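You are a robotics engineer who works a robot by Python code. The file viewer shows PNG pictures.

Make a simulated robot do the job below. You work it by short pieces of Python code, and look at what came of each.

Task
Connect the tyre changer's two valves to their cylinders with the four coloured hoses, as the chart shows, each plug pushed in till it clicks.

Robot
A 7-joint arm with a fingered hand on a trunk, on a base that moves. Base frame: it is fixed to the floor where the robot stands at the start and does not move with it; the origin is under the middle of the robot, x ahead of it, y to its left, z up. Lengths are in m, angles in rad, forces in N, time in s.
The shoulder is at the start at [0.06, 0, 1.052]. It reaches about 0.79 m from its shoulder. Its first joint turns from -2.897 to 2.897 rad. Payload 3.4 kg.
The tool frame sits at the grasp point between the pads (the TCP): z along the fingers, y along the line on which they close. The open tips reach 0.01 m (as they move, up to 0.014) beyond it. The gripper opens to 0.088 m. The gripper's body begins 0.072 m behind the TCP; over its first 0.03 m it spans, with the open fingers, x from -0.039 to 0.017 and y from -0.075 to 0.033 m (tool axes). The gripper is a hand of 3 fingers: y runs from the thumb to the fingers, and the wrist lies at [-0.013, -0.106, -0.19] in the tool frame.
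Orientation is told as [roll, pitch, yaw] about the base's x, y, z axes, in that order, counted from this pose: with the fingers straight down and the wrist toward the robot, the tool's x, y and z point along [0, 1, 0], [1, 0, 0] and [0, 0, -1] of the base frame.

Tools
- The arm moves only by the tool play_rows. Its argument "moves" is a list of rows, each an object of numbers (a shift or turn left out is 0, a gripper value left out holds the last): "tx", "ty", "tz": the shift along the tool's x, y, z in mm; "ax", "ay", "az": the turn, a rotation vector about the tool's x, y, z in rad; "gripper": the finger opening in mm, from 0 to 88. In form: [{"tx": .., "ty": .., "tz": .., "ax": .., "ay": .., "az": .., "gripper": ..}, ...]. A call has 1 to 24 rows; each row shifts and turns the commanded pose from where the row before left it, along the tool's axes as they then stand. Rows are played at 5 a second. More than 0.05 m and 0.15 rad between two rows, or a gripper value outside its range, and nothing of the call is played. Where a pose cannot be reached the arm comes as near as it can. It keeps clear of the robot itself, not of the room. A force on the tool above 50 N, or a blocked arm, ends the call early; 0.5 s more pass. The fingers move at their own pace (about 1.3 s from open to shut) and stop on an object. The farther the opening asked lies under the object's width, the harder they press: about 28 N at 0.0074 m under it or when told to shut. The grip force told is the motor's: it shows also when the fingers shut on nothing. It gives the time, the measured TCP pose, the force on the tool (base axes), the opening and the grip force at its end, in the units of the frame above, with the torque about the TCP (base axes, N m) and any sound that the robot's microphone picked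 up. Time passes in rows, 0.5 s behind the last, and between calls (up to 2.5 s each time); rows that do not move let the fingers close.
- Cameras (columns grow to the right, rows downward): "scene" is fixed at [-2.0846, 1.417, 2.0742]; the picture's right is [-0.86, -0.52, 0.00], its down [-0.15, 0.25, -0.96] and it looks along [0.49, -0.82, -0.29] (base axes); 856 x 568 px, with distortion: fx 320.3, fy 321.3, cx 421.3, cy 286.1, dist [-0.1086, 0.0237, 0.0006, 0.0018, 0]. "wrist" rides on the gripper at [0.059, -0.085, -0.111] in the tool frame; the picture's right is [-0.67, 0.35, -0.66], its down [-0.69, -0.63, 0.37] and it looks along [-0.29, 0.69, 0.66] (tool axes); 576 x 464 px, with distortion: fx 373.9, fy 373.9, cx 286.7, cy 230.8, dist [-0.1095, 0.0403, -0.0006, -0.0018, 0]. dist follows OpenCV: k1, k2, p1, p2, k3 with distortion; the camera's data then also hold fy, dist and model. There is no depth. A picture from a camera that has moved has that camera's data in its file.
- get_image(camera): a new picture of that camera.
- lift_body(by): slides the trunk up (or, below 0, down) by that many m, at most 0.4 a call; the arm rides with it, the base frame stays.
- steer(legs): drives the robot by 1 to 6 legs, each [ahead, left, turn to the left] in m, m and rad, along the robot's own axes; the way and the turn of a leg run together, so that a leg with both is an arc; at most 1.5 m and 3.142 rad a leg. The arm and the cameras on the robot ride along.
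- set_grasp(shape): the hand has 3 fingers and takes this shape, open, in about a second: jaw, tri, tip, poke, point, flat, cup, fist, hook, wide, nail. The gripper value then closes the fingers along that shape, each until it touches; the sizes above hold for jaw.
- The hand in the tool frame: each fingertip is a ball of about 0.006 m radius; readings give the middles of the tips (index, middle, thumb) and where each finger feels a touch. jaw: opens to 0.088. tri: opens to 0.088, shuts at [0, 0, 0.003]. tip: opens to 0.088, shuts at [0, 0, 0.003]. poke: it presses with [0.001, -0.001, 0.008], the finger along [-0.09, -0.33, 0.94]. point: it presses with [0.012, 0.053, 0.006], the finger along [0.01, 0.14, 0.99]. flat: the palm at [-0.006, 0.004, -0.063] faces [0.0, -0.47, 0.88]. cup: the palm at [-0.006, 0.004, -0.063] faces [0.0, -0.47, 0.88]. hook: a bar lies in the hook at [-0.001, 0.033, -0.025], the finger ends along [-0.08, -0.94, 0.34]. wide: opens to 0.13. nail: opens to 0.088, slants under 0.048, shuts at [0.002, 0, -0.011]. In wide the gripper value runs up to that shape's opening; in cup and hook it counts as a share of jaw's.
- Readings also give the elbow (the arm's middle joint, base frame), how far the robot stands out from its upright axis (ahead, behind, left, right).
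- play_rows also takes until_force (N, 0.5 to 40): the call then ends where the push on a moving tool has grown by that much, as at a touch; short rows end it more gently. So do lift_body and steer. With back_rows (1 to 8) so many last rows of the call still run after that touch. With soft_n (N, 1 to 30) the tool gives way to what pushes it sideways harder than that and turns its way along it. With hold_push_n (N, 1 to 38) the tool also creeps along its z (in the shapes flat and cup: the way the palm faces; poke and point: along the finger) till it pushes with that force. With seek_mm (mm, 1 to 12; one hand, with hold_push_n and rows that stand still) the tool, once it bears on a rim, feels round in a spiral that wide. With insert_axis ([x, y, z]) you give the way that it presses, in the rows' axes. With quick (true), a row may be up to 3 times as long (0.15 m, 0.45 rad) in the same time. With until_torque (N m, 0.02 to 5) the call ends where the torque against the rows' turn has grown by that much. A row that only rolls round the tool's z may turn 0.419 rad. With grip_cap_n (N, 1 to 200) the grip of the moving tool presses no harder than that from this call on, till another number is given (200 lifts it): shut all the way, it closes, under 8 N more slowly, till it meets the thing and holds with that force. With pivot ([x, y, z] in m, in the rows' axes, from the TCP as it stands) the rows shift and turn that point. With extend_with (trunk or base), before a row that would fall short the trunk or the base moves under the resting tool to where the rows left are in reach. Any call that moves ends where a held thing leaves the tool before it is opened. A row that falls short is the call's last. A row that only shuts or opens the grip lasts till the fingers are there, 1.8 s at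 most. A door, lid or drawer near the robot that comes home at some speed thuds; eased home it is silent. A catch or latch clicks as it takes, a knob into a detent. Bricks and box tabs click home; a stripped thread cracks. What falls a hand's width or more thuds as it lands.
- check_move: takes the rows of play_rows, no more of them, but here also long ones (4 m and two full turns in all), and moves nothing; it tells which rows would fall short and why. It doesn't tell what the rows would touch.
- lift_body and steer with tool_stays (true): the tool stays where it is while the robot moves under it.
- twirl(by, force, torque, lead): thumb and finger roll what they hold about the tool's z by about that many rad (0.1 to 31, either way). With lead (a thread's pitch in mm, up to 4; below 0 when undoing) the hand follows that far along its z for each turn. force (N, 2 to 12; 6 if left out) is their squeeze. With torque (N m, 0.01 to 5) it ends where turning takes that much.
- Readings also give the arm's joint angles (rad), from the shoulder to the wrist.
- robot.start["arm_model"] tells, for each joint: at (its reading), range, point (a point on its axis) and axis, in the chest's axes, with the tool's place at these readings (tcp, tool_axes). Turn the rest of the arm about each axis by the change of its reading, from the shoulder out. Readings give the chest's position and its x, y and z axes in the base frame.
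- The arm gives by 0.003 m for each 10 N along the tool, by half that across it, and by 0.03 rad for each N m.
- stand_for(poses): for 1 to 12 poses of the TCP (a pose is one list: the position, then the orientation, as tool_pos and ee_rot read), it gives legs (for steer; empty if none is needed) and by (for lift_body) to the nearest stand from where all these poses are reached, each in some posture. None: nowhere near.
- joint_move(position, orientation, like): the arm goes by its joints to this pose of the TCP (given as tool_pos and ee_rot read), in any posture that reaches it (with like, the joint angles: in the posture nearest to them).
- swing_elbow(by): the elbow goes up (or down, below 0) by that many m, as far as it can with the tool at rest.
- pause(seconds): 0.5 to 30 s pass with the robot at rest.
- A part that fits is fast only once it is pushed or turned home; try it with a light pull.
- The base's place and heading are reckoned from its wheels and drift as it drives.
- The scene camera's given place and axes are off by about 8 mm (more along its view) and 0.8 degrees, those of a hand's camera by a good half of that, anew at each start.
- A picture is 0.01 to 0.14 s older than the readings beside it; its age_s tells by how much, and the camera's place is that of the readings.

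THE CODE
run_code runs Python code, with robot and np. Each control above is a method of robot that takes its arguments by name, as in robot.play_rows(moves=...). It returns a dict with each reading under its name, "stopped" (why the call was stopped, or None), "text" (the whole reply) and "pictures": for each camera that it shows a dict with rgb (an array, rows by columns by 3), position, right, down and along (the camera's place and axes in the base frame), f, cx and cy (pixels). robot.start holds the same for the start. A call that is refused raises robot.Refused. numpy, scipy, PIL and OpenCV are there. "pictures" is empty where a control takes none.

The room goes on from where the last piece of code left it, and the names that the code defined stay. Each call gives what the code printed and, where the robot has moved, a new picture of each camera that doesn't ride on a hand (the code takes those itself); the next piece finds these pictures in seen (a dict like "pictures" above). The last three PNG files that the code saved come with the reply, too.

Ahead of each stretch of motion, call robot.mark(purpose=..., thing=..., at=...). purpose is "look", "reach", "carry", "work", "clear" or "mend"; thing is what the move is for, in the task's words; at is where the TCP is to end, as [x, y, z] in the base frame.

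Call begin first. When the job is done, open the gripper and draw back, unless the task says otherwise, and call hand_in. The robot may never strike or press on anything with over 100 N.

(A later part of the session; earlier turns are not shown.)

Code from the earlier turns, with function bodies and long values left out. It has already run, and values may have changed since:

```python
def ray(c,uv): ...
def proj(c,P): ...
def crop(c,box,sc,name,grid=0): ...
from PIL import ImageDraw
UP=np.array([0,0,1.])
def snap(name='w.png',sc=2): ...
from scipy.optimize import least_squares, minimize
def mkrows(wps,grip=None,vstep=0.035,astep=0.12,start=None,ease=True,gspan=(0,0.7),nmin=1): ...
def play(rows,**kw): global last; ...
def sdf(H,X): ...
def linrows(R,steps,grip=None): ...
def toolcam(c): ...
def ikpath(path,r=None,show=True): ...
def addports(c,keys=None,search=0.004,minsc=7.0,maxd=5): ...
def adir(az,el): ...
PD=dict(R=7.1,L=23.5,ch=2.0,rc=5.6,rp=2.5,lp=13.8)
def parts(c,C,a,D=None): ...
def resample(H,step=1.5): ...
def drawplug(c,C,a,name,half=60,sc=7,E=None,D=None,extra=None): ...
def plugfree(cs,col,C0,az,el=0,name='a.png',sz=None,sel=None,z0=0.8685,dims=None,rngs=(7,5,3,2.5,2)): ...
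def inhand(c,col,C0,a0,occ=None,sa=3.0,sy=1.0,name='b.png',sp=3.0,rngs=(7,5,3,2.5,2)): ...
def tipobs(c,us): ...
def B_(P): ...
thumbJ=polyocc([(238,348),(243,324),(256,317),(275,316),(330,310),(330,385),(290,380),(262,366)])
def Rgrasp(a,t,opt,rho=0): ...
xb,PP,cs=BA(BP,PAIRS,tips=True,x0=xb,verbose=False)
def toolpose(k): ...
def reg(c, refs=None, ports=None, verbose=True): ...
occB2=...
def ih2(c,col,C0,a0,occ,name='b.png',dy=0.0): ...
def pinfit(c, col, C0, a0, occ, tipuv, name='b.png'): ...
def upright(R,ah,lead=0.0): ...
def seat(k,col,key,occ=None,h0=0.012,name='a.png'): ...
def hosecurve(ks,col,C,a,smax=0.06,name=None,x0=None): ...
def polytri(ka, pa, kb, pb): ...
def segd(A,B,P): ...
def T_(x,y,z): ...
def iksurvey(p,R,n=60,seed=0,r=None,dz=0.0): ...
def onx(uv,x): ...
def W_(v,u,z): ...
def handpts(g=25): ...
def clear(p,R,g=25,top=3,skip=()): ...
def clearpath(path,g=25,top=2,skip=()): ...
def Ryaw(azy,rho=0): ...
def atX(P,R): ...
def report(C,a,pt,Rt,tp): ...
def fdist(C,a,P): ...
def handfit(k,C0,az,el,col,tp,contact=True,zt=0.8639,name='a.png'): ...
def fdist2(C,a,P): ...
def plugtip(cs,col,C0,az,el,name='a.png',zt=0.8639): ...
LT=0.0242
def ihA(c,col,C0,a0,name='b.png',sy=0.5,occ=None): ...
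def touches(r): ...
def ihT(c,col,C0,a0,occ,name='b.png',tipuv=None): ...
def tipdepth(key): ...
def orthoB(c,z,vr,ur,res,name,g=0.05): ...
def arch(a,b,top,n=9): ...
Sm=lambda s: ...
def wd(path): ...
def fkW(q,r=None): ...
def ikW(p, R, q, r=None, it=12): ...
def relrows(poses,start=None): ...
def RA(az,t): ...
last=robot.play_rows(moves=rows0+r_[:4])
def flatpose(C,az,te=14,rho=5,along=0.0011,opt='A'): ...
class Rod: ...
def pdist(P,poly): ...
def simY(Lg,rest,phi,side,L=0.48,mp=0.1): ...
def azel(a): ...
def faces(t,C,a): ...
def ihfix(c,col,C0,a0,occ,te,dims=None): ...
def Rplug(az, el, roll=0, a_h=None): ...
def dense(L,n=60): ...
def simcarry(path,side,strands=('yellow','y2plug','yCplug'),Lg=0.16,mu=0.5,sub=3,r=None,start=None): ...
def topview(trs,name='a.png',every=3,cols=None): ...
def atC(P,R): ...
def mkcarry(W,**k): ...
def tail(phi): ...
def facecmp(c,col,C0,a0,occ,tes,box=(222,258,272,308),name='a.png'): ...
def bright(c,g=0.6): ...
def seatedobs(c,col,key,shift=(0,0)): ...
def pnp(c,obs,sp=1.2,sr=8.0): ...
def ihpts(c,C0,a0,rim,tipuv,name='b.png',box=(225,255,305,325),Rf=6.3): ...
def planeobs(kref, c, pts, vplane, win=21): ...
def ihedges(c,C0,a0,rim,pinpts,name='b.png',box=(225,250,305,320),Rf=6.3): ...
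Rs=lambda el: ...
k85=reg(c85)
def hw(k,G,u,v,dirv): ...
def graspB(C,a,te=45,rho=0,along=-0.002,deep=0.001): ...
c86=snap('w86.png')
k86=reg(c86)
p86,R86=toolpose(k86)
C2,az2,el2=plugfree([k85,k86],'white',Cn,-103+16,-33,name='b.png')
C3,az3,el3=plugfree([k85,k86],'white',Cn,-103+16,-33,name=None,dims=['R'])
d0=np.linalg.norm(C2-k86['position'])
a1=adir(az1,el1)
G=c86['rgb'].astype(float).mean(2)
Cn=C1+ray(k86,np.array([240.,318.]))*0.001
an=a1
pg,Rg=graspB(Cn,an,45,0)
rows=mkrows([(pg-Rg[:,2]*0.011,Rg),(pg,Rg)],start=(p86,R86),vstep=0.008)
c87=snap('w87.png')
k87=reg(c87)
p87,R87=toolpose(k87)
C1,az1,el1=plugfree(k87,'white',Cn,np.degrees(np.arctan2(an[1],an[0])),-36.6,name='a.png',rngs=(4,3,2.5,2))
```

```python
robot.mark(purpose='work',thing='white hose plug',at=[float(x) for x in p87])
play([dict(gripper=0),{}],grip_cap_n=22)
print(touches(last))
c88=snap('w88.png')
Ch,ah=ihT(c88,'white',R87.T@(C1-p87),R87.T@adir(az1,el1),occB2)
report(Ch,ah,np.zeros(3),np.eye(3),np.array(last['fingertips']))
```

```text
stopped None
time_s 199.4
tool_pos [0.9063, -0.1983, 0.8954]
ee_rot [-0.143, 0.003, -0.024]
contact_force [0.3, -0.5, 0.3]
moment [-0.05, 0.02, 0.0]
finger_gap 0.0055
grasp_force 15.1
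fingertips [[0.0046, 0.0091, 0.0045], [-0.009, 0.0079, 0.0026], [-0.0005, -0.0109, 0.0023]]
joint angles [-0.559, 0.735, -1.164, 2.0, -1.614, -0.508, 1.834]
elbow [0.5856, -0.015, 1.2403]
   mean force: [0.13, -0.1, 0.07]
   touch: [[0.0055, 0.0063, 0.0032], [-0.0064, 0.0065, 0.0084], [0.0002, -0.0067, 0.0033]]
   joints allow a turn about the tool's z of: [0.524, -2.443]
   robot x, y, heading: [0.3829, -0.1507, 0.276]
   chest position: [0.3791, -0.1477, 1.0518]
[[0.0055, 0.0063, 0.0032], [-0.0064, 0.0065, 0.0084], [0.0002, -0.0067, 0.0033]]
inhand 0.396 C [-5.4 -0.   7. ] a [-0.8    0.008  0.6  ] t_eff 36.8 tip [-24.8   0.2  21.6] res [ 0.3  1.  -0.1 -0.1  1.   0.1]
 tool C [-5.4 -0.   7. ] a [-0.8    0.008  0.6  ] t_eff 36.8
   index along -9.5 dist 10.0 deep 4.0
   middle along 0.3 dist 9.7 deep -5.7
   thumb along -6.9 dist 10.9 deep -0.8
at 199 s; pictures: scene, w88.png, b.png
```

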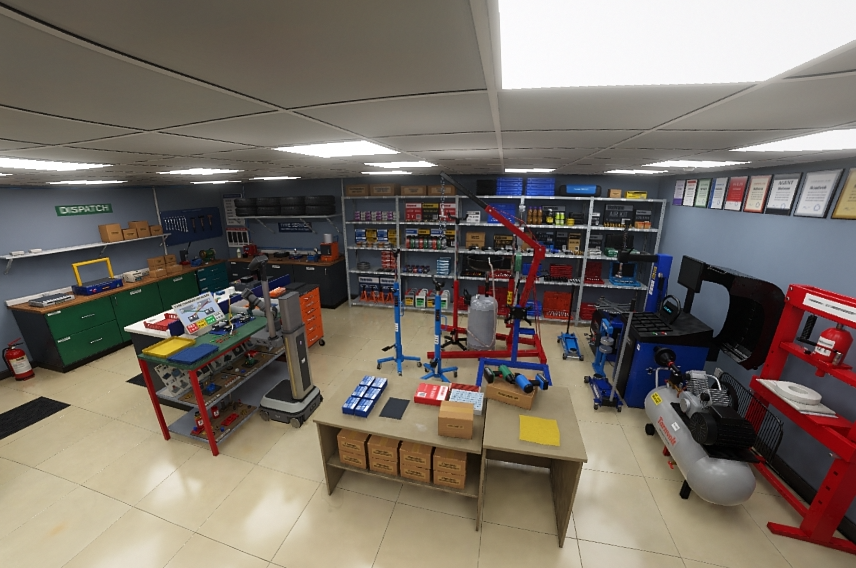

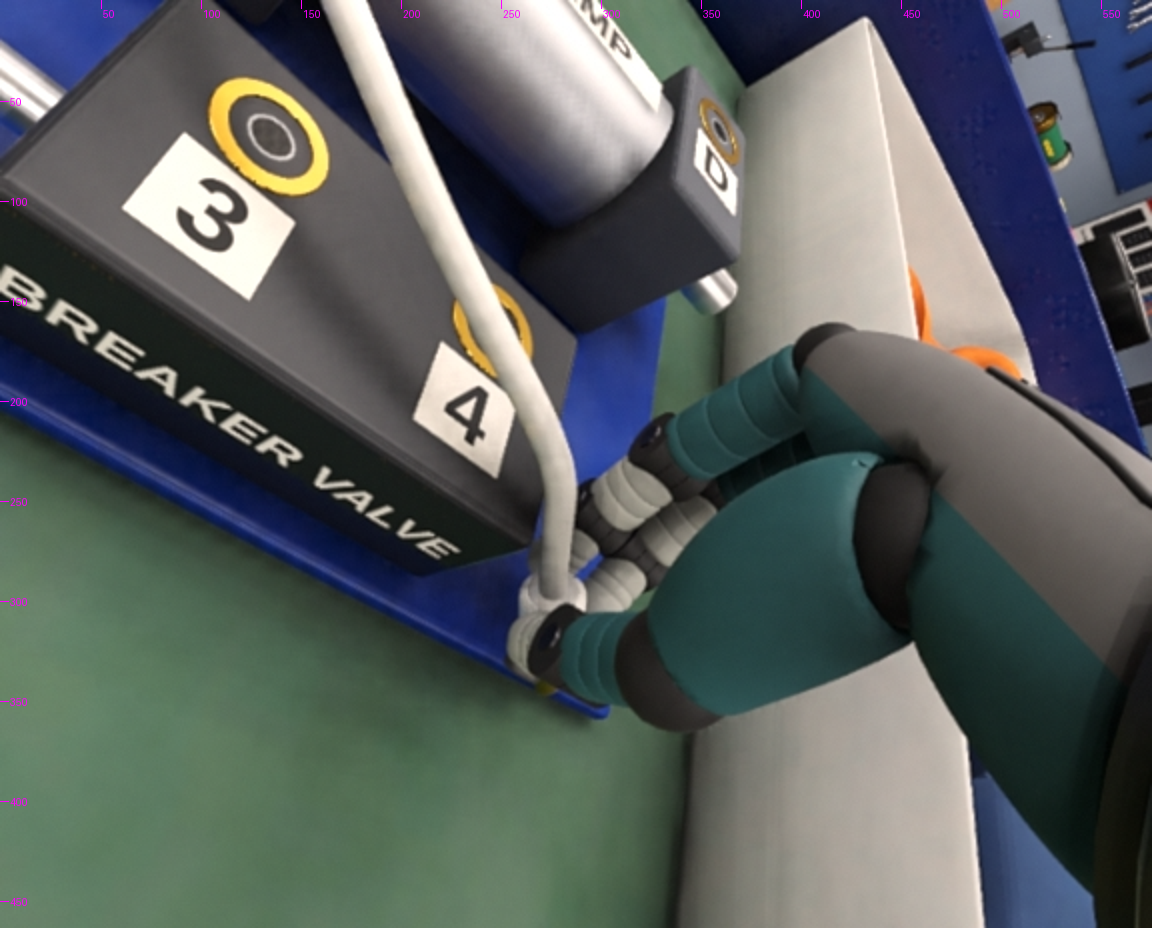

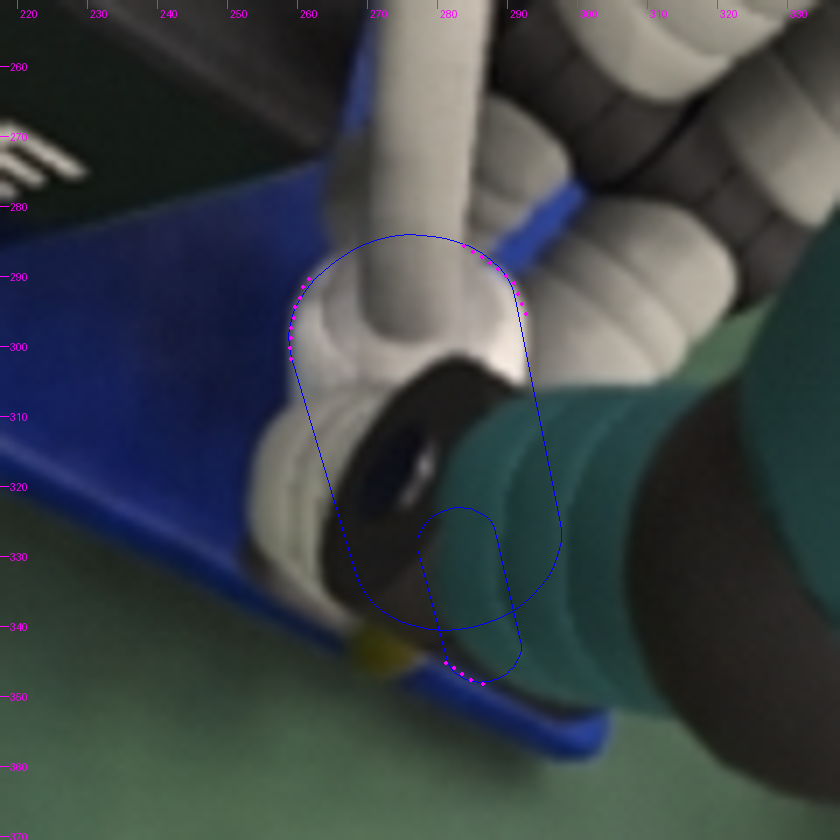

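```python
C_,a_=R87.T@(C1-p87),R87.T@adir(az1,el1)
a0=np.array([-0.64,0,0.77])
Ch,ah=ihT(c88,'white',C_+[0,0,0.001],a0,occB2,tipuv=np.array([272.5,341.8]))
report(Ch,ah,np.zeros(3),np.eye(3),np.array(last['fingertips']))
```

```text
inhand 0.458 C [-4.3 -0.2  8.3] a [-0.661 -0.043  0.749] t_eff 48.6 tip [-20.3  -1.2  26.5] res [0.  0.9 1.5 0.4 1.3 0.3 0.  0.4]
 tool C [-4.3 -0.2  8.3] a [-0.661 -0.043  0.749] t_eff 48.6
   index along -9.2 dist 9.8 deep 4.2
   middle along -1.6 dist 10.8 deep -7.3
   thumb along -6.6 dist 11.1 deep -1.1
at 199 s; pictures: b.png
```

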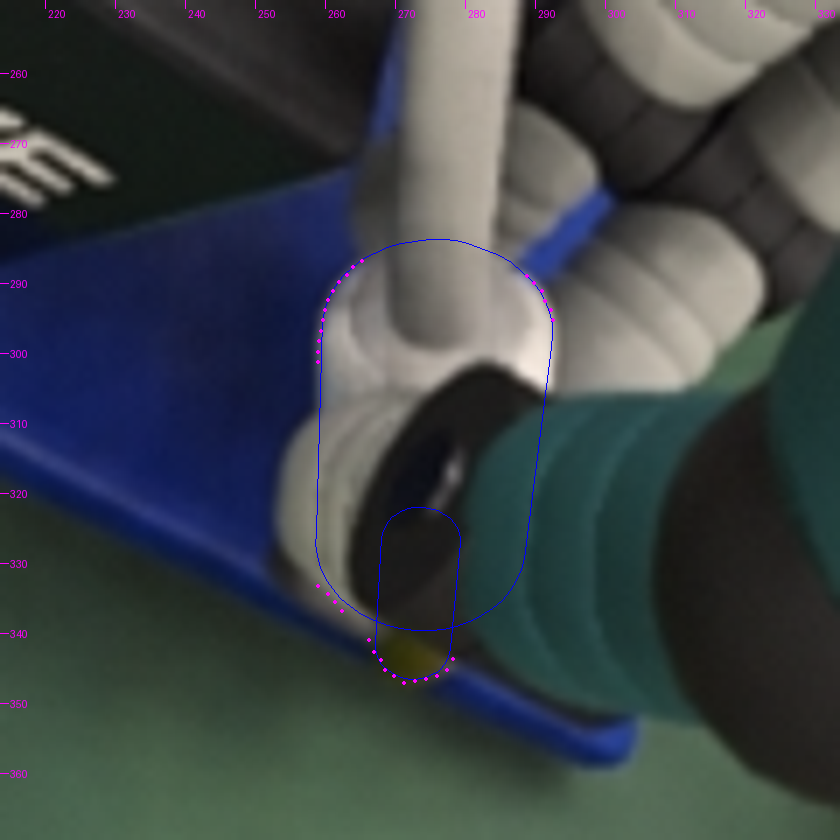

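```python
addports(c88,['p3','p4','D'],maxd=12); k88=reg(c88); pt,Rt=toolpose(k88)
print(B_(pt+Rt@Ch),azel(Rt@ah))
b4=B_(PP['p4'])
for phi in (-110,-125):
    W=[(0.817,-0.447,0.915,-108,-50),(0.832,-0.436,0.944,(phi-108)/2,-70),(b4[0],b4[1],b4[2]+LT+0.013,phi,-90)]
    rows,path=mkcarry(W,vstep=0.012,astep=0.075); print(len(rows)); ikpath(path[::3]+path[-1:]); clearpath(path[::3]+path[-1:],8); wd(path[-1:])
    print([B_(p+R@(Ch+LT*ah)).tolist() for p,R in path])
```

```text
p3 [135.5  67.9] [0.4 2.3] 8.86 11.8 True
p4 [246.8 164.2] [0.3 1.6] 8.96 8.2 True
D [359.6  65.3] [-0.5  1.5] 8.73 7.7 True
reg [ 0.1  0.4  0.2  1.2 -1.   1. ] [122, 231, 91, 52] 3 tool [ 0.9065 -0.1981  0.8961] read [ 0.9063 -0.1983  0.8954]
[ 0.815  -0.4454  0.8884] (-111, -40)
14
[-0.57  0.75 -1.21  1.99 -1.6  -0.58  1.84] 0.0 0.0 elbow [ 0.59 -0.01  1.23] wrist [ 0.8  -0.19  1.09]
[-0.45  0.71 -1.22  1.92 -1.62 -0.82  1.86] 0.0 0.0 elbow [ 0.59 -0.04  1.24] wrist [ 0.8  -0.23  1.12]
[-0.32  0.69 -1.17  1.85 -1.6  -0.99  1.94] 0.0 0.0 elbow [ 0.6  -0.06  1.24] wrist [ 0.81 -0.26  1.13]
[-0.16  0.68 -1.02  1.81 -1.54 -1.1   1.98] 0.0 0.0 elbow [ 0.61 -0.08  1.24] wrist [ 0.81 -0.28  1.11]
[-0.02  0.67 -0.85  1.8  -1.46 -1.15  2.  ] 0.0 0.0 elbow [ 0.62 -0.1   1.24] wrist [ 0.82 -0.28  1.09]
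[ 0.03  0.65 -0.77  1.8  -1.47 -1.14  2.  ] 0.0 0.0 elbow [ 0.62 -0.11  1.24] wrist [ 0.82 -0.28  1.08]
[ 0.8167 -0.4411  0.9016] [(np.float64(13.0), 'V34', 'index'), (np.float64(24.1), 'plate', 'index')]
[ 0.8193 -0.443   0.9297] [(np.float64(24.0), 'V34', 'index'), (np.float64(51.9), 'plate', 'middle')]
[ 0.828  -0.4383  0.9505] [(np.float64(39.4), 'V34', 'thumb'), (np.float64(61.7), 'cylCD', 'index')]
[ 0.8387 -0.4274  0.9533] [(np.float64(38.5), 'V34', 'middle'), (np.float64(54.6), 'cylCD', 'middle')]
[ 0.8521 -0.4058  0.9517] [(np.float64(32.2), 'V34', 'middle'), (np.float64(41.7), 'cylCD', 'middle')]
[ 0.8544 -0.4018  0.9511] [(np.float64(31.5), 'V34', 'middle'), (np.float64(39.3), 'cylCD', 'middle')]
wrist-shoulder [0.411]
[[0.8089, -0.4629, 0.8776], [0.81, -0.4628, 0.8863], [0.8117, -0.4621, 0.8948], [0.8138, -0.4603, 0.9017], [0.8167, -0.4576, 0.9086], [0.8203, -0.454, 0.9148], [0.8242, -0.4498, 0.9194], [0.8283, -0.4451, 0.9213], [0.8324, -0.4397, 0.9208], [0.837, -0.4325, 0.9203], [0.8421, -0.4238, 0.9197], [0.8477, -0.4139, 0.919], [0.8526, -0.4047, 0.9183], [0.8553, -0.3997, 0.9178]]
15
[-0.57  0.75 -1.21  1.99 -1.6  -0.58  1.84] 0.0 0.0 elbow [ 0.59 -0.01  1.23] wrist [ 0.8  -0.19  1.09]
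[-0.46  0.71 -1.23  1.93 -1.62 -0.8   1.87] 0.0 0.0 elbow [ 0.59 -0.03  1.24] wrist [ 0.8  -0.23  1.12]
[-0.39  0.68 -1.21  1.9  -1.59 -0.9   1.99] 0.0 0.0 elbow [ 0.59 -0.05  1.25] wrist [ 0.8  -0.25  1.13]
[-0.3   0.64 -1.12  1.91 -1.5  -0.94  2.05] 0.0 0.0 elbow [ 0.59 -0.07  1.25] wrist [ 0.8  -0.26  1.12]
[-0.21  0.58 -0.97  1.97 -1.36 -0.92  2.04] 0.0 0.0 elbow [ 0.59 -0.08  1.26] wrist [ 0.79 -0.26  1.09]
[-0.14  0.54 -0.86  2.   -1.3  -0.9   2.02] 0.0 0.0 elbow [ 0.59 -0.09  1.26] wrist [ 0.79 -0.25  1.08]
[ 0.8168 -0.441   0.9016] [(np.float64(13.0), 'V34', 'index'), (np.float64(24.1), 'plate', 'index')]
[ 0.8192 -0.443   0.929 ] [(np.float64(23.7), 'V34', 'index'), (np.float64(51.4), 'plate', 'middle')]
[ 0.8269 -0.4392  0.9489] [(np.float64(37.8), 'V34', 'thumb'), (np.float64(62.1), 'cylCD', 'index')]
[ 0.8362 -0.4308  0.9533] [(np.float64(40.2), 'V34', 'thumb'), (np.float64(60.6), 'cylCD', 'index')]
[ 0.8481 -0.412   0.9523] [(np.float64(33.3), 'V34', 'middle'), (np.float64(51.5), 'cylCD', 'middle')]
[ 0.8539 -0.4015  0.9511] [(np.float64(31.5), 'V34', 'middle'), (np.float64(46.4), 'cylCD', 'middle')]
wrist-shoulder [0.37]
[[0.8089, -0.4629, 0.8776], [0.81, -0.4628, 0.8863], [0.8117, -0.4621, 0.8947], [0.8134, -0.4605, 0.9012], [0.8157, -0.458, 0.9076], [0.8187, -0.4548, 0.9135], [0.822, -0.451, 0.9181], [0.8256, -0.4469, 0.9208], [0.8291, -0.4424, 0.9211], [0.8332, -0.4369, 0.9206], [0.8378, -0.4299, 0.9201], [0.8427, -0.4217, 0.9196], [0.848, -0.4125, 0.919], [0.8528, -0.4042, 0.9183], [0.8553, -0.3997, 0.9178]]
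at 199 s; pictures: none, as the robot has not moved
```

```python
phi=-112
W=[(0.817,-0.447,0.915,-110,-50),(0.832,-0.436,0.944,-111,-70),(b4[0],b4[1],b4[2]+LT+0.013,phi,-90)]
rows,path=mkcarry(W,vstep=0.012,astep=0.075)
print(robot.check_move(moves=rows)['text'])
robot.mark(purpose='carry',thing='white hose plug to port 4',at=[float(x) for x in path[-1][0]])
play(rows,until_force=5)
c89=snap('w89.png')
```

```text
every row is in reach
fingertips at the last pose, as now bent (base frame): [[0.941, -0.144, 0.951], [0.939, -0.156, 0.942], [0.921, -0.149, 0.948]]
stopped None
time_s 204.1
tool_pos [0.9319, -0.1509, 0.9482]
ee_rot [0.716, -0.043, -0.051]
contact_force [0.5, 0.2, -0.8]
moment [0.01, -0.02, 0.0]
finger_gap 0.0
grasp_force 4.9
fingertips [[0.0051, 0.0067, 0.0046], [-0.0097, -0.0017, 0.0006], [0.0005, -0.0068, 0.0021]]
joint angles [-0.061, 0.691, -0.883, 1.824, -1.398, -1.161, 2.009]
elbow [0.6198, -0.0953, 1.2394]
   touch: [[0.0039, 0.0068, 0.007], [-0.0048, 0.0015, 0.0038], [-0.0016, -0.0028, 0.0037]]
   joints allow a turn about the tool's z of: [0.698, -1.745]
   robot x, y, heading: [0.3829, -0.1507, 0.276]
   chest position: [0.3793, -0.1479, 1.0518]
at 204 s; pictures: scene, w89.png
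```

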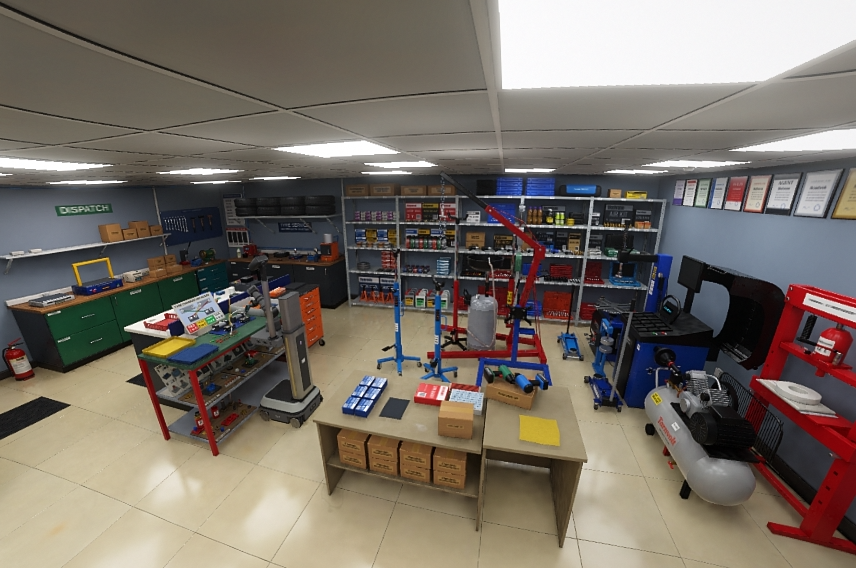

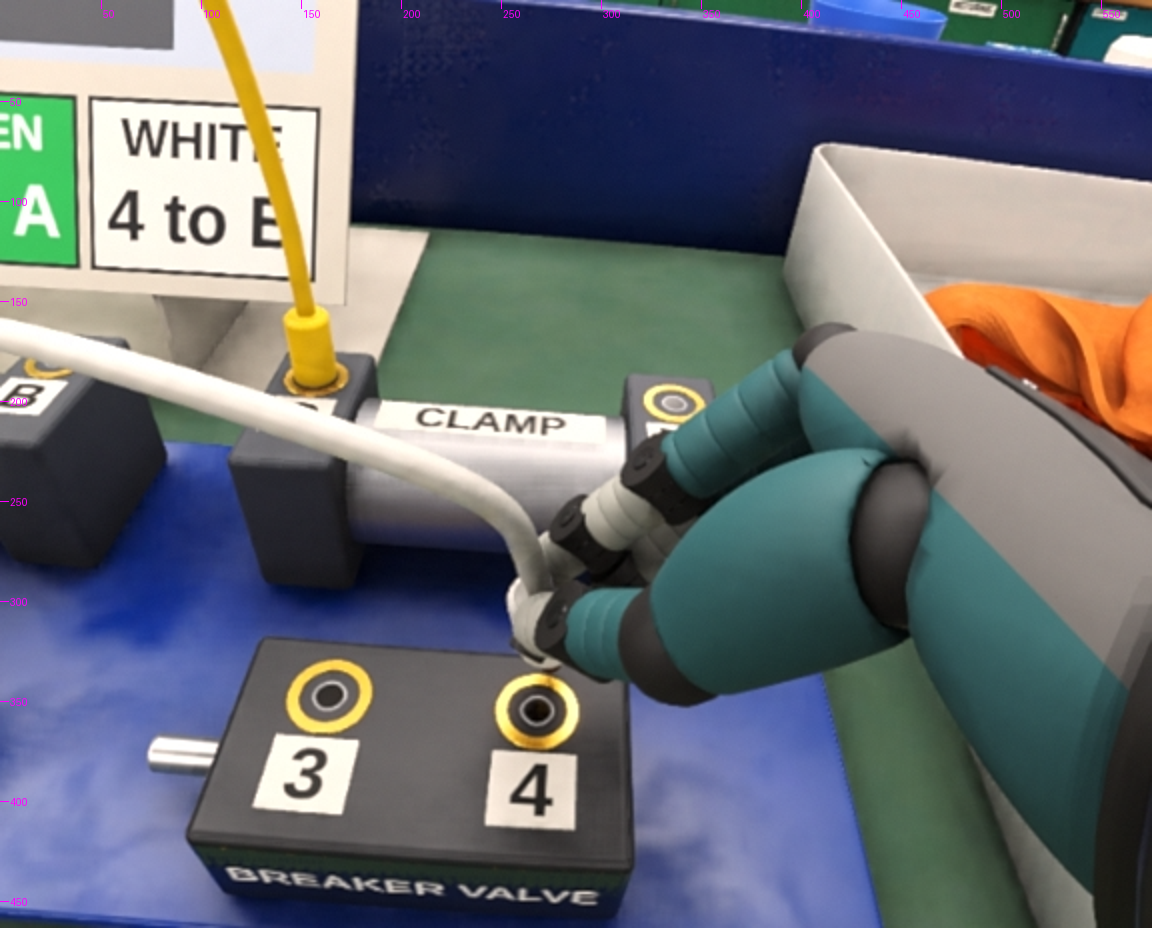

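```python
addports(c89,['p3','p4','D'],maxd=12); k89=reg(c89); pt,Rt=toolpose(k89)
im=crop(c89,(225,245,325,385),8,None,10); d=ImageDraw.Draw(im)
t=toolcam(c89)
for P,colr in zip(last['fingertips'],('red','green','blue')):
    u=(proj(t,np.array(P))-[225,245]+0.5)*8; r=0.006/np.linalg.norm(np.array(P)-t['position'])*374*8; d.ellipse([u[0]-r,u[1]-r,u[0]+r,u[1]+r],outline=colr)
for P in touches(last):
    u=(proj(t,np.array(P))-[225,245]+0.5)*8; d.ellipse([u[0]-3,u[1]-3,u[0]+3,u[1]+3],fill='cyan')
im.save('a.png'); print(proj(t,Ch+LT*ah),proj(t,Ch-0.0116*ah),proj(k89,PP['p4']))
```

```text
p3 [164.4 347.3] [-1.1 -1.1] 8.9 11.8 True
p4 [267.8 354.8] [-1.4 -1.1] 8.8 10.2 True
D [336.2 200.9] [-1.5 -0.9] 8.57 8.9 True
reg [-0.4 -0.7 -0.1 -0.5 -0.6  0.4] [82, 82, 71, 127] 3 tool [ 0.9323 -0.1521  0.9503] read [ 0.9319 -0.1509  0.9482]
[272.50073666 341.90556818] [276.26553385 293.74519582] [268.0462238  354.93794315]
at 204 s; pictures: a.png
```

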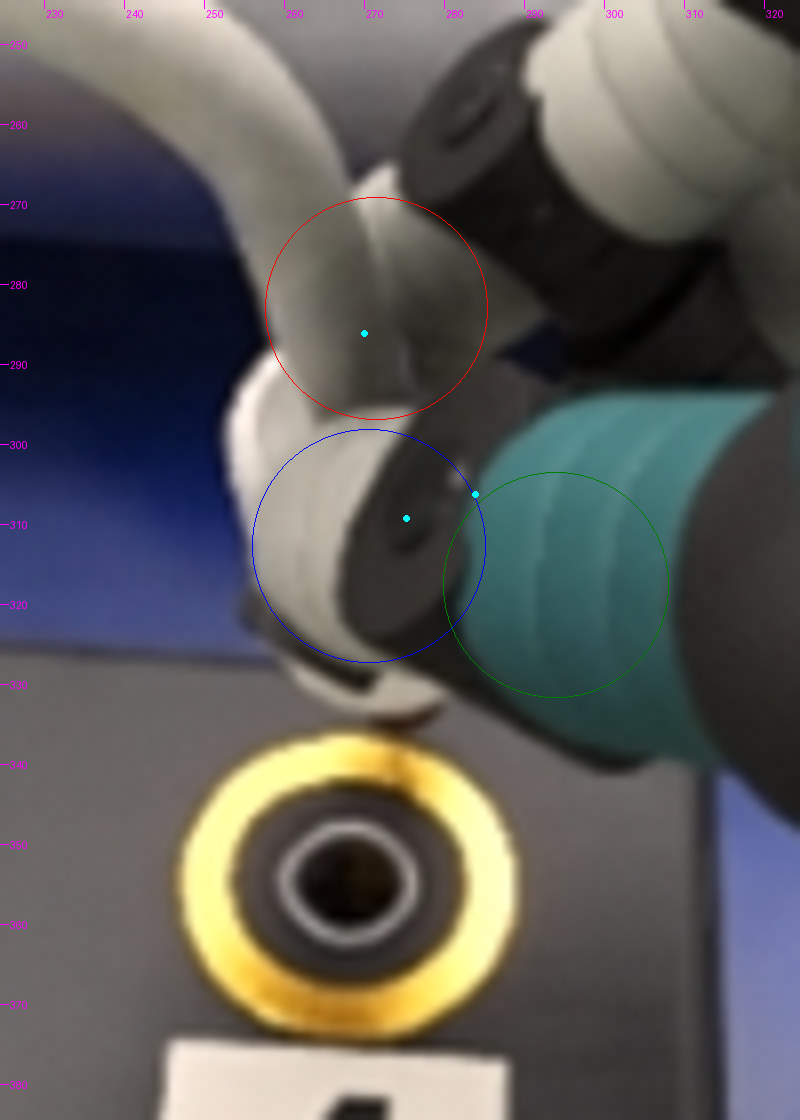

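```python
print(PD)
cb=dict(c89); cb['rgb']=(255*(c89['rgb']/255.)**0.6).astype(np.uint8)
crop(cb,(245,275,295,345),16,'a.png',5)
```

```text
{'R': 6.8, 'L': 23.3, 'ch': 1.7, 'rc': 5.4, 'rp': 2.55, 'lp': 12.5}
at 204 s; pictures: a.png
```

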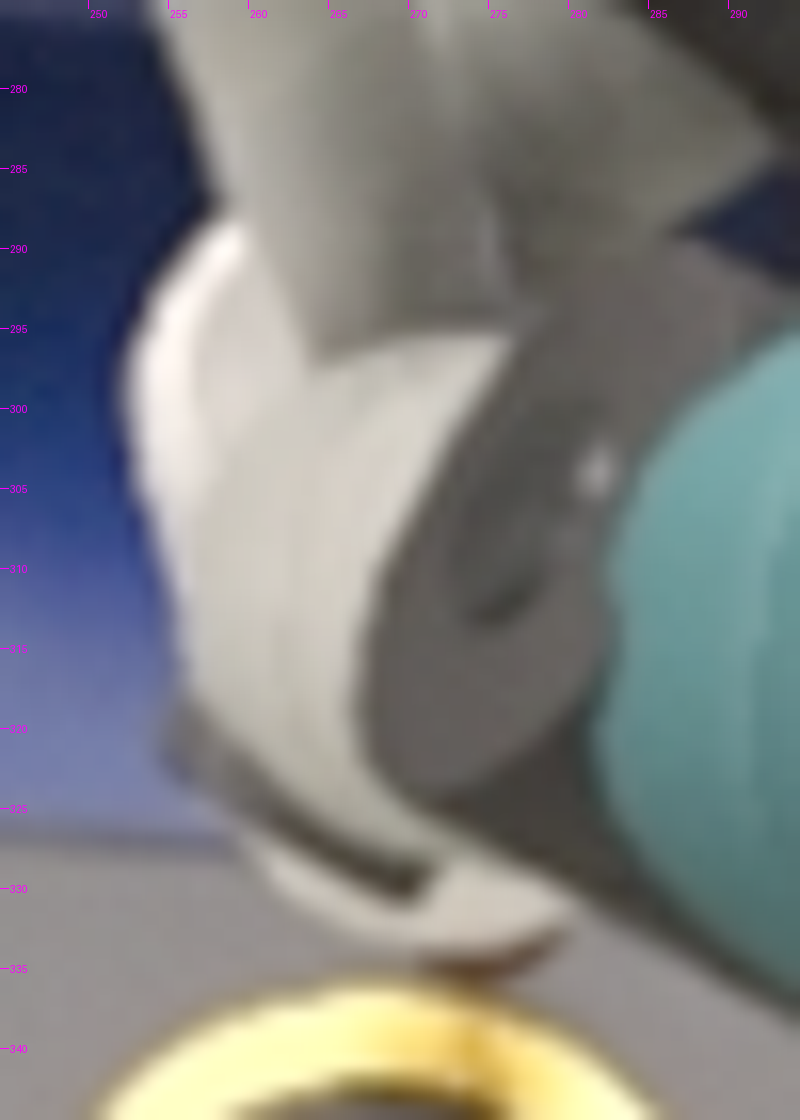

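```python
body=np.array([(258.3,288),(255.5,290.8),(253.5,294.2),(252.3,298.5),(252.6,303),(253.8,307.5),(255,311.5),(259.6,327.5),(262,330.6),(265.5,332.9),(269.5,334),(273,334.1),(276.5,333.5),(279.5,332)])
pin=np.array([(271,335),(274.3,335.9),(277,335.3),(279.5,333.5)])
def psdf(C,a,P):
    d=np.array(P)-C; s=d@a; r=np.linalg.norm(d-s*a); q=np.array([abs(s)-0.01165,r-0.0068]); return np.linalg.norm(np.maximum(q,0))+min(q.max(),0)
def ihman(c,body,pin,C0,a0,usetouch=True,name='b.png',box=(235,265,305,365)):
    t=toolcam(c); tc=[T for T in touches(c['r']) if T is not None]
    e2=np.array([0,1.,0]); e2=e2-a0*(e2@a0); e2/=np.linalg.norm(e2); e3=np.cross(a0,e2)
    def mk(x): a=a0+np.radians(x[3])*e2+np.radians(x[4])*e3; return C0+x[:3]*1e-3,a/np.linalg.norm(a)
    def res(x):
        C,a=mk(x); hb,hp=parts(t,C,a); o=list(sdf(hb,body)/0.4)+(list(sdf(hp,pin)/0.4) if len(pin) else [])
        if usetouch: o+=[(psdf(C,a,T)+0.0003)/7e-4 for T in tc]
        return np.array(o)
    o=least_squares(res,np.zeros(5),diff_step=None,jac=lambda x:np.array([(res(x+0.03*e)-res(x-0.03*e))/0.06 for e in np.eye(5)]).T); C,a=mk(o.x)
    sd=np.sqrt(np.diag(np.linalg.inv(o.jac.T@o.jac)))
    im=crop(bright(t),box,10,None,10); d=ImageDraw.Draw(im)
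    for H in parts(t,C,a): d.line([tuple(p) for p in (np.r_[H,H[:1]]-box[:2]+.5)*10],fill='red')
    im.save(name); print('C',(C*1e3).round(1),'a',a.round(3),'te',np.degrees(np.arctan2(a[2],abs(a[0]))).round(1),'tip',((C+a*LT)*1e3).round(1),'res',o.fun[-3:].round(1),'rms',np.sqrt(np.mean(o.fun**2)).round(2),'sd',sd.round(1)); return C,a
a0=np.array([-0.68,0.1,0.72]); a0/=np.linalg.norm(a0)
for ut in (False,True):
    C_,a_=ihman(c89,body,pin,np.array([-0.0059,0.0027,0.0142]),a0,ut)
    report(C_,a_,np.zeros(3),np.eye(3),np.array(last['fingertips']))
    print('tip rel port (bench mm)',(B_(pt+Rt@(C_+LT*a_))-B_(PP['p4']))*1e3,'back',(B_(pt+Rt@(C_-0.0116*a_))-B_(PP['p4']))*1e3,azel(Rt@a_))
```

```text
C [-4.1  1.8 12.4] a [-0.686  0.175  0.707] te 45.9 tip [-20.7   6.1  29.5] res [-0.5 -0.3  0.9] rms 0.33 sd [0.9 1.2 1.9 0.5 0.5]
 tool C [-4.1  1.8 12.4] a [-0.686  0.175  0.707] t_eff 45.9
   index along -11.0 dist 7.0 deep 1.2
   middle along -5.1 dist 12.5 deep -12.1
   thumb along -11.9 dist 7.7 deep -3.8
tip rel port (bench mm) [ 7.4 -2.4 10. ] back [ 0.7  1.9 44.9] (-33, -77)
C [-5.1  3.1 14.4] a [-0.692  0.168  0.702] te 45.4 tip [-21.8   7.2  31.4] res [-0.8  1.1  0.1] rms 0.49 sd [0.2 0.3 0.5 0.4 0.3]
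 tool C [-5.1  3.1 14.4] a [-0.692  0.168  0.702] t_eff 45.4
   index along -13.3 dist 5.9 deep 0.3
   middle along -7.3 dist 13.5 deep -12.8
   thumb along -14.2 dist 9.0 deep -4.6
tip rel port (bench mm) [ 8.7 -2.5  7.9] back [ 2.3  2.1 42.8] (-36, -77)
at 204 s; pictures: b.png
```

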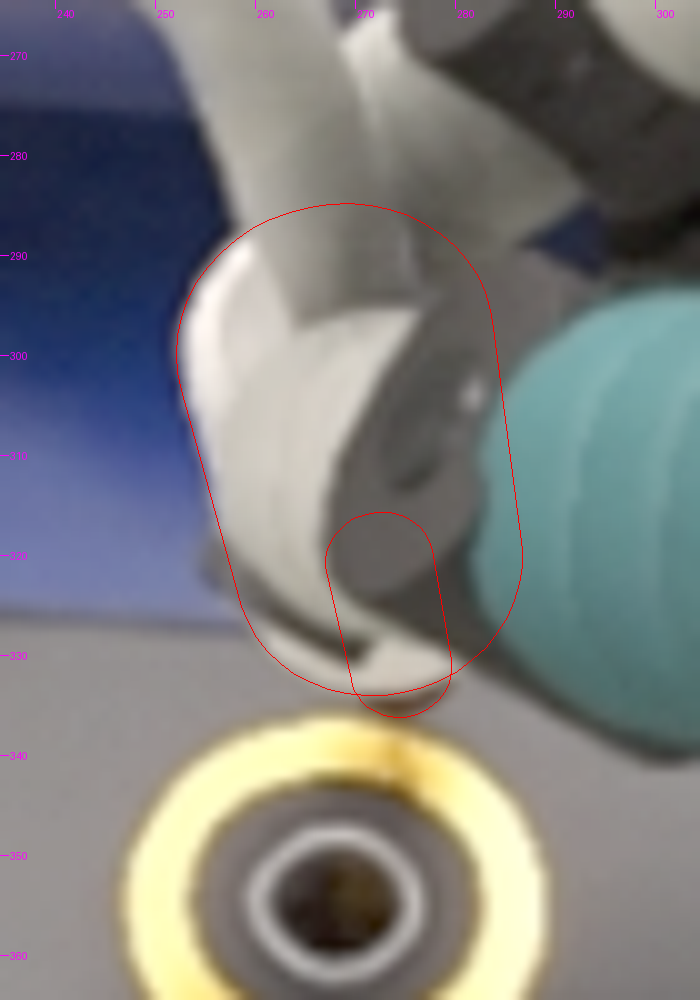

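```python
Ch=np.array([-0.0048,0.0027,0.0138]); ah=np.array([-0.69,0.17,0.703]); ah/=np.linalg.norm(ah)
Rn=upright(Rt,ah); pn=PP['p4']+UP*0.003-Rn@(Ch+LT*ah)
rows=mkrows([(pn,Rn)],start=(pt,Rt),vstep=0.005,astep=0.06); print(len(rows),clear(pn,Rn,4),clear(pn-UP*0.017,Rn,4))
play(rows,until_force=3)
c90=snap('w90.png'); addports(c90,['p3','D'],maxd=12); k90=reg(c90); pt,Rt=toolpose(k90)
crop(bright(c90),(235,265,305,365),10,'a.png',5); print(proj(k90,PP['p4']),proj(toolcam(c90),Ch+LT*ah))
```

```text
6 [(np.float64(23.8), 'V34', 'middle'), (np.float64(32.1), 'cylCD', 'middle'), (np.float64(60.5), 'plate', 'middle')] [(np.float64(6.8), 'V34', 'middle'), (np.float64(24.5), 'cylCD', 'index'), (np.float64(43.5), 'plate', 'middle')]
stopped None
time_s 205.7
tool_pos [0.9316, -0.1528, 0.9446]
ee_rot [0.777, 0.17, -0.05]
contact_force [0.6, 0.2, 1.8]
moment [-0.02, -0.01, -0.01]
finger_gap 0.0
grasp_force 5.1
fingertips [[0.0051, 0.0067, 0.0046], [-0.0097, -0.0017, 0.0006], [0.0004, -0.0059, 0.0023]]
joint angles [-0.003, 0.777, -0.88, 1.662, -1.557, -1.257, 2.304]
elbow [0.6312, -0.1003, 1.222]
   touch: [[0.0027, 0.008, 0.0073], [-0.0047, 0.0001, 0.0044], [-0.0025, -0.003, 0.0043]]
   joints allow a turn about the tool's z of: [0.524, -1.571]
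   robot x, y, heading: [0.3829, -0.1507, 0.276]
   chest position: [0.3793, -0.1479, 1.0518]
p3 [176.2 336.1] [ 0.9 -2.4] 8.82 9.7 True
D [341.9 164.7] [-0.8 -0.7] 8.8 10.3 True
reg [-1.3 -0.8  0.3  1.1 -0.8  0.1] [142, 56, 51, 42] 2 tool [ 0.9331 -0.154   0.9459] read [ 0.9316 -0.1528  0.9446]
[275.60070782 337.63119689] [274.60271681 331.51502583]
at 206 s; pictures: scene, w90.png, a.png
```

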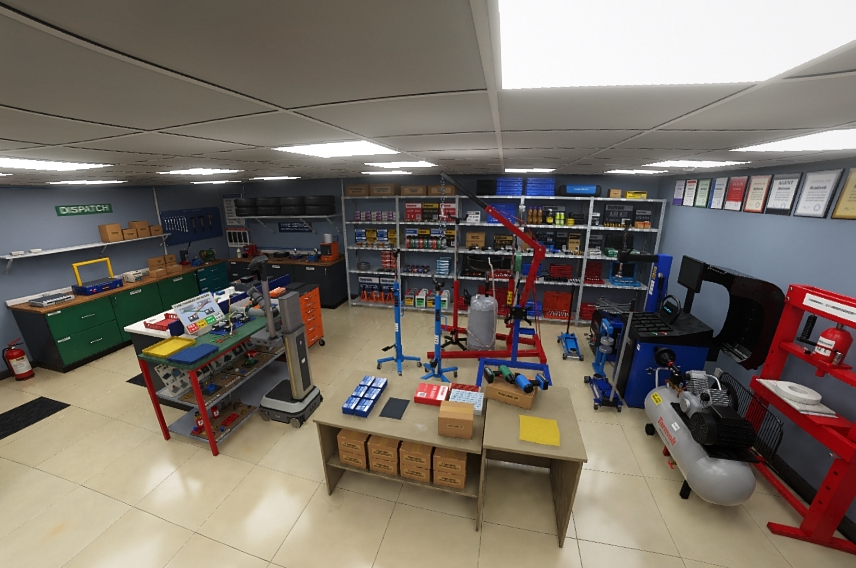

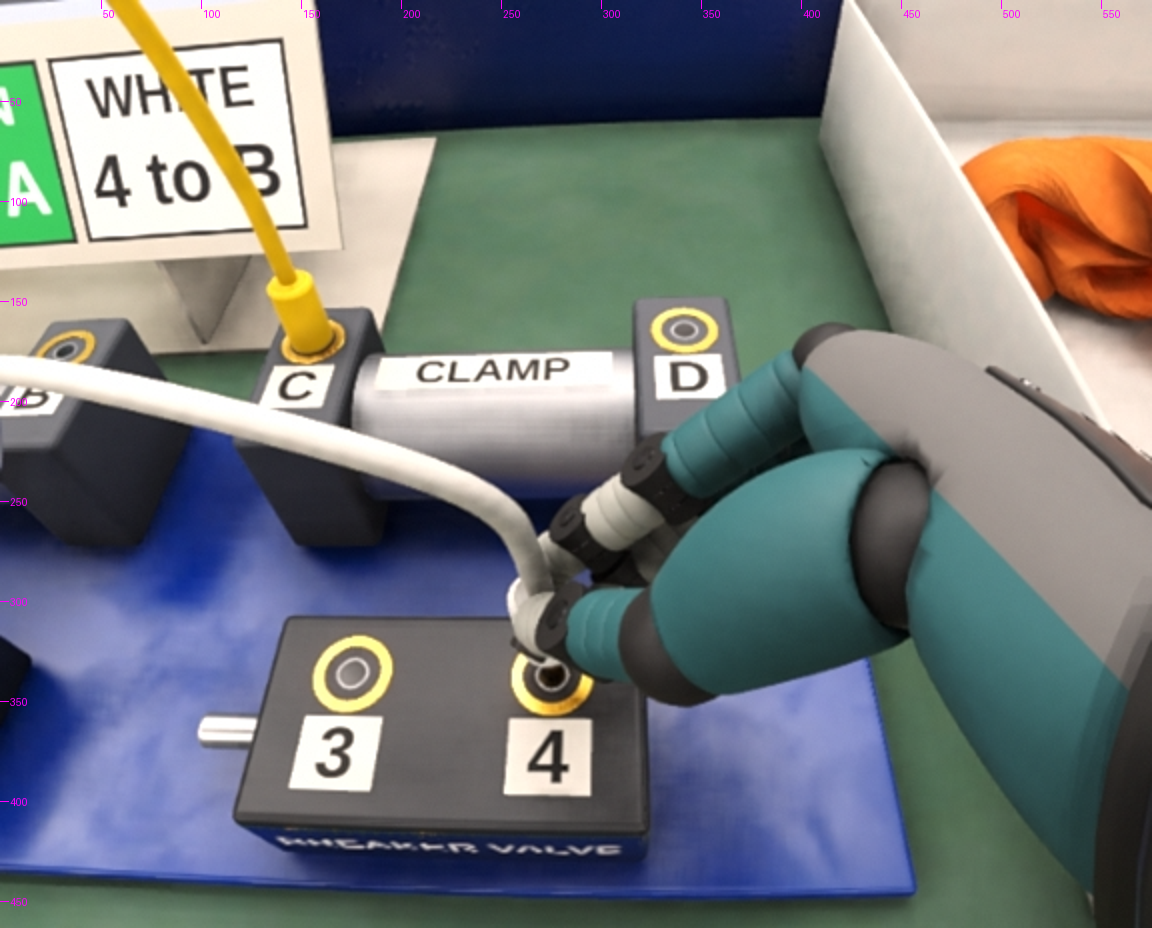

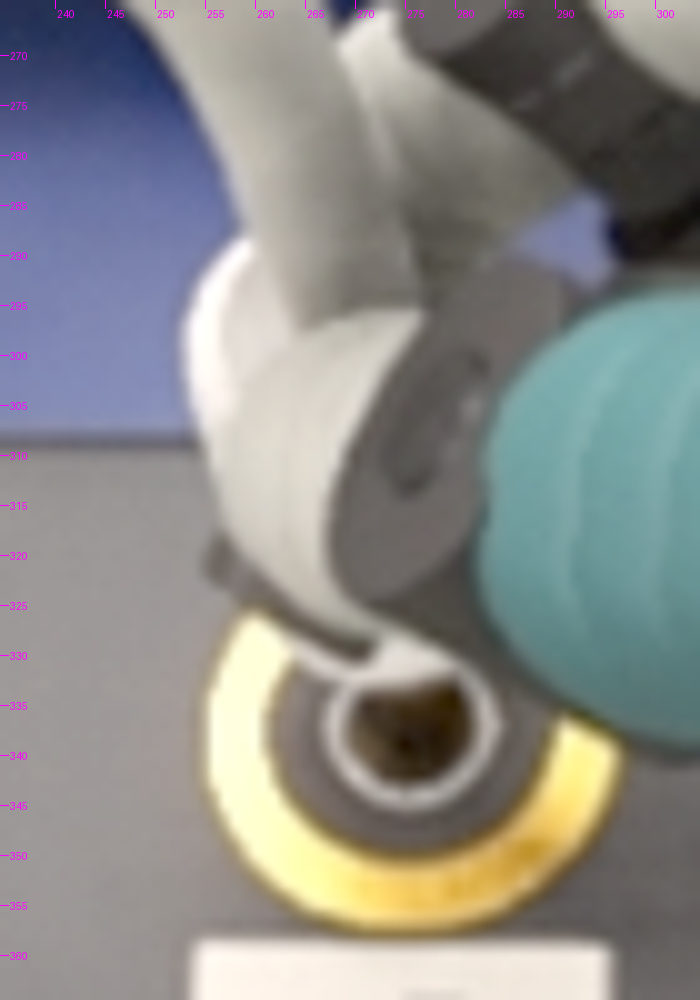

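```python
body=np.array([(258.8,288.2),(256,290.8),(254,294.2),(252.8,298.5),(253.1,303),(254.3,307.5),(255.5,311.5),(263,329.9),(266,332),(269.5,333),(273,333.3),(276.5,332.9),(279.5,331.5)])
for ut in (False,True):
    C_,a_=ihman(c90,body,[],Ch,ah,ut)
    print('tip rel port (bench mm)',(B_(pt+Rt@(C_+LT*a_))-B_(PP['p4']))*1e3,'back',(B_(pt+Rt@(C_-0.0116*a_))-B_(PP['p4']))*1e3,azel(Rt@a_),proj(toolcam(c90),C_+LT*a_))
print('old',(B_(pt+Rt@(Ch+LT*ah))-B_(PP['p4']))*1e3, B_(ray(k90,np.array([275.,335.]))))
```

```text
C [-4.4  2.3 12.7] a [-0.677  0.198  0.709] te 46.3 tip [-20.7   7.1  29.8] res [-0.   0.3 -0.3] rms 0.16 sd [3.7 5.1 7.5 3.1 3.1]
tip rel port (bench mm) [2.2 0.  4.6] back [ 0.9 -0.2 40.4] (7, -88) [275.05168766 329.78372325]
C [-5.   3.1 13.9] a [-0.684  0.189  0.704] te 45.8 tip [-21.5   7.7  30.9] res [0.3 0.2 0.1] rms 0.18 sd [0.4 0.5 0.7 0.6 0.7]
tip rel port (bench mm) [2.6 0.1 3.1] back [ 1.7  0.1 38.9] (-2, -89) [275.15851571 330.15283581]
old [1.8 0.3 3.4] [ 0.394   0.0904 -0.9147]
at 206 s; pictures: b.png
```

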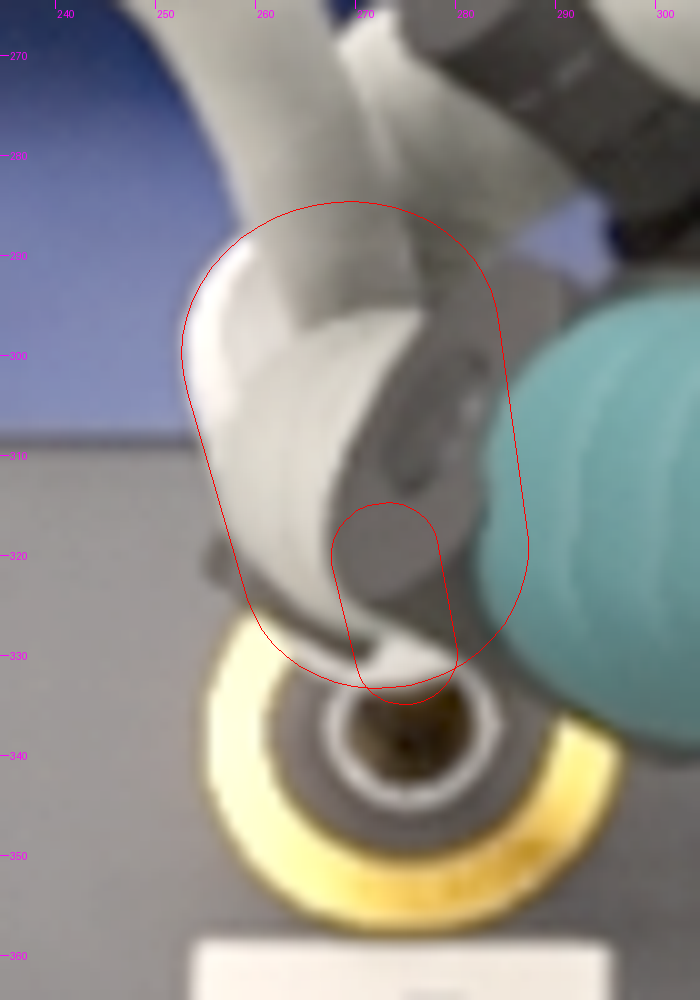

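```python
Ch,ah=C_,a_
robot.mark(purpose='work',thing='white hose plug into port 4',at=[float(x) for x in pt-UP*0.016])
steps=[W_(-0.0024,-0.0001,-0.0005),W_(0,0,-0.0015)]+[W_(0,0,-0.002)]*4
play(linrows(Rt,steps),until_force=5); print('depth',tipdepth('p4'))
c91=snap('w91.png'); crop(bright(c91),(235,265,305,365),10,'a.png',5)
```

```text
stopped stopped in row 4: the force on the tool changed by as much as was asked; the commanded pose now lies on the row's line, as far along as the tool got
time_s 207.0
tool_pos [0.9296, -0.1549, 0.9445]
ee_rot [0.778, 0.164, -0.05]
contact_force [0.3, 0.8, 1.7]
moment [-0.01, -0.06, -0.01]
finger_gap 0.0
grasp_force 4.9
fingertips [[0.0051, 0.0067, 0.0046], [-0.0097, -0.0017, 0.0006], [0.0004, -0.0059, 0.0023]]
joint angles [-0.002, 0.77, -0.88, 1.676, -1.555, -1.257, 2.29]
elbow [0.6353, -0.1021, 1.2247]
   touch: [[0.0036, 0.0064, 0.0072], [-0.0052, -0.0003, 0.0055], -]
   joints allow a turn about the tool's z of: [0.524, -1.571]
   robot x, y, heading: [0.3829, -0.1507, 0.276]
   chest position: [0.3792, -0.1479, 1.0517]
   stopped in row 4: the force on the tool changed by as much as was asked; the commanded pose now lies on the row's line, as far along as the tool got
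depth -1.8
at 207 s; pictures: scene, w91.png, a.png
```

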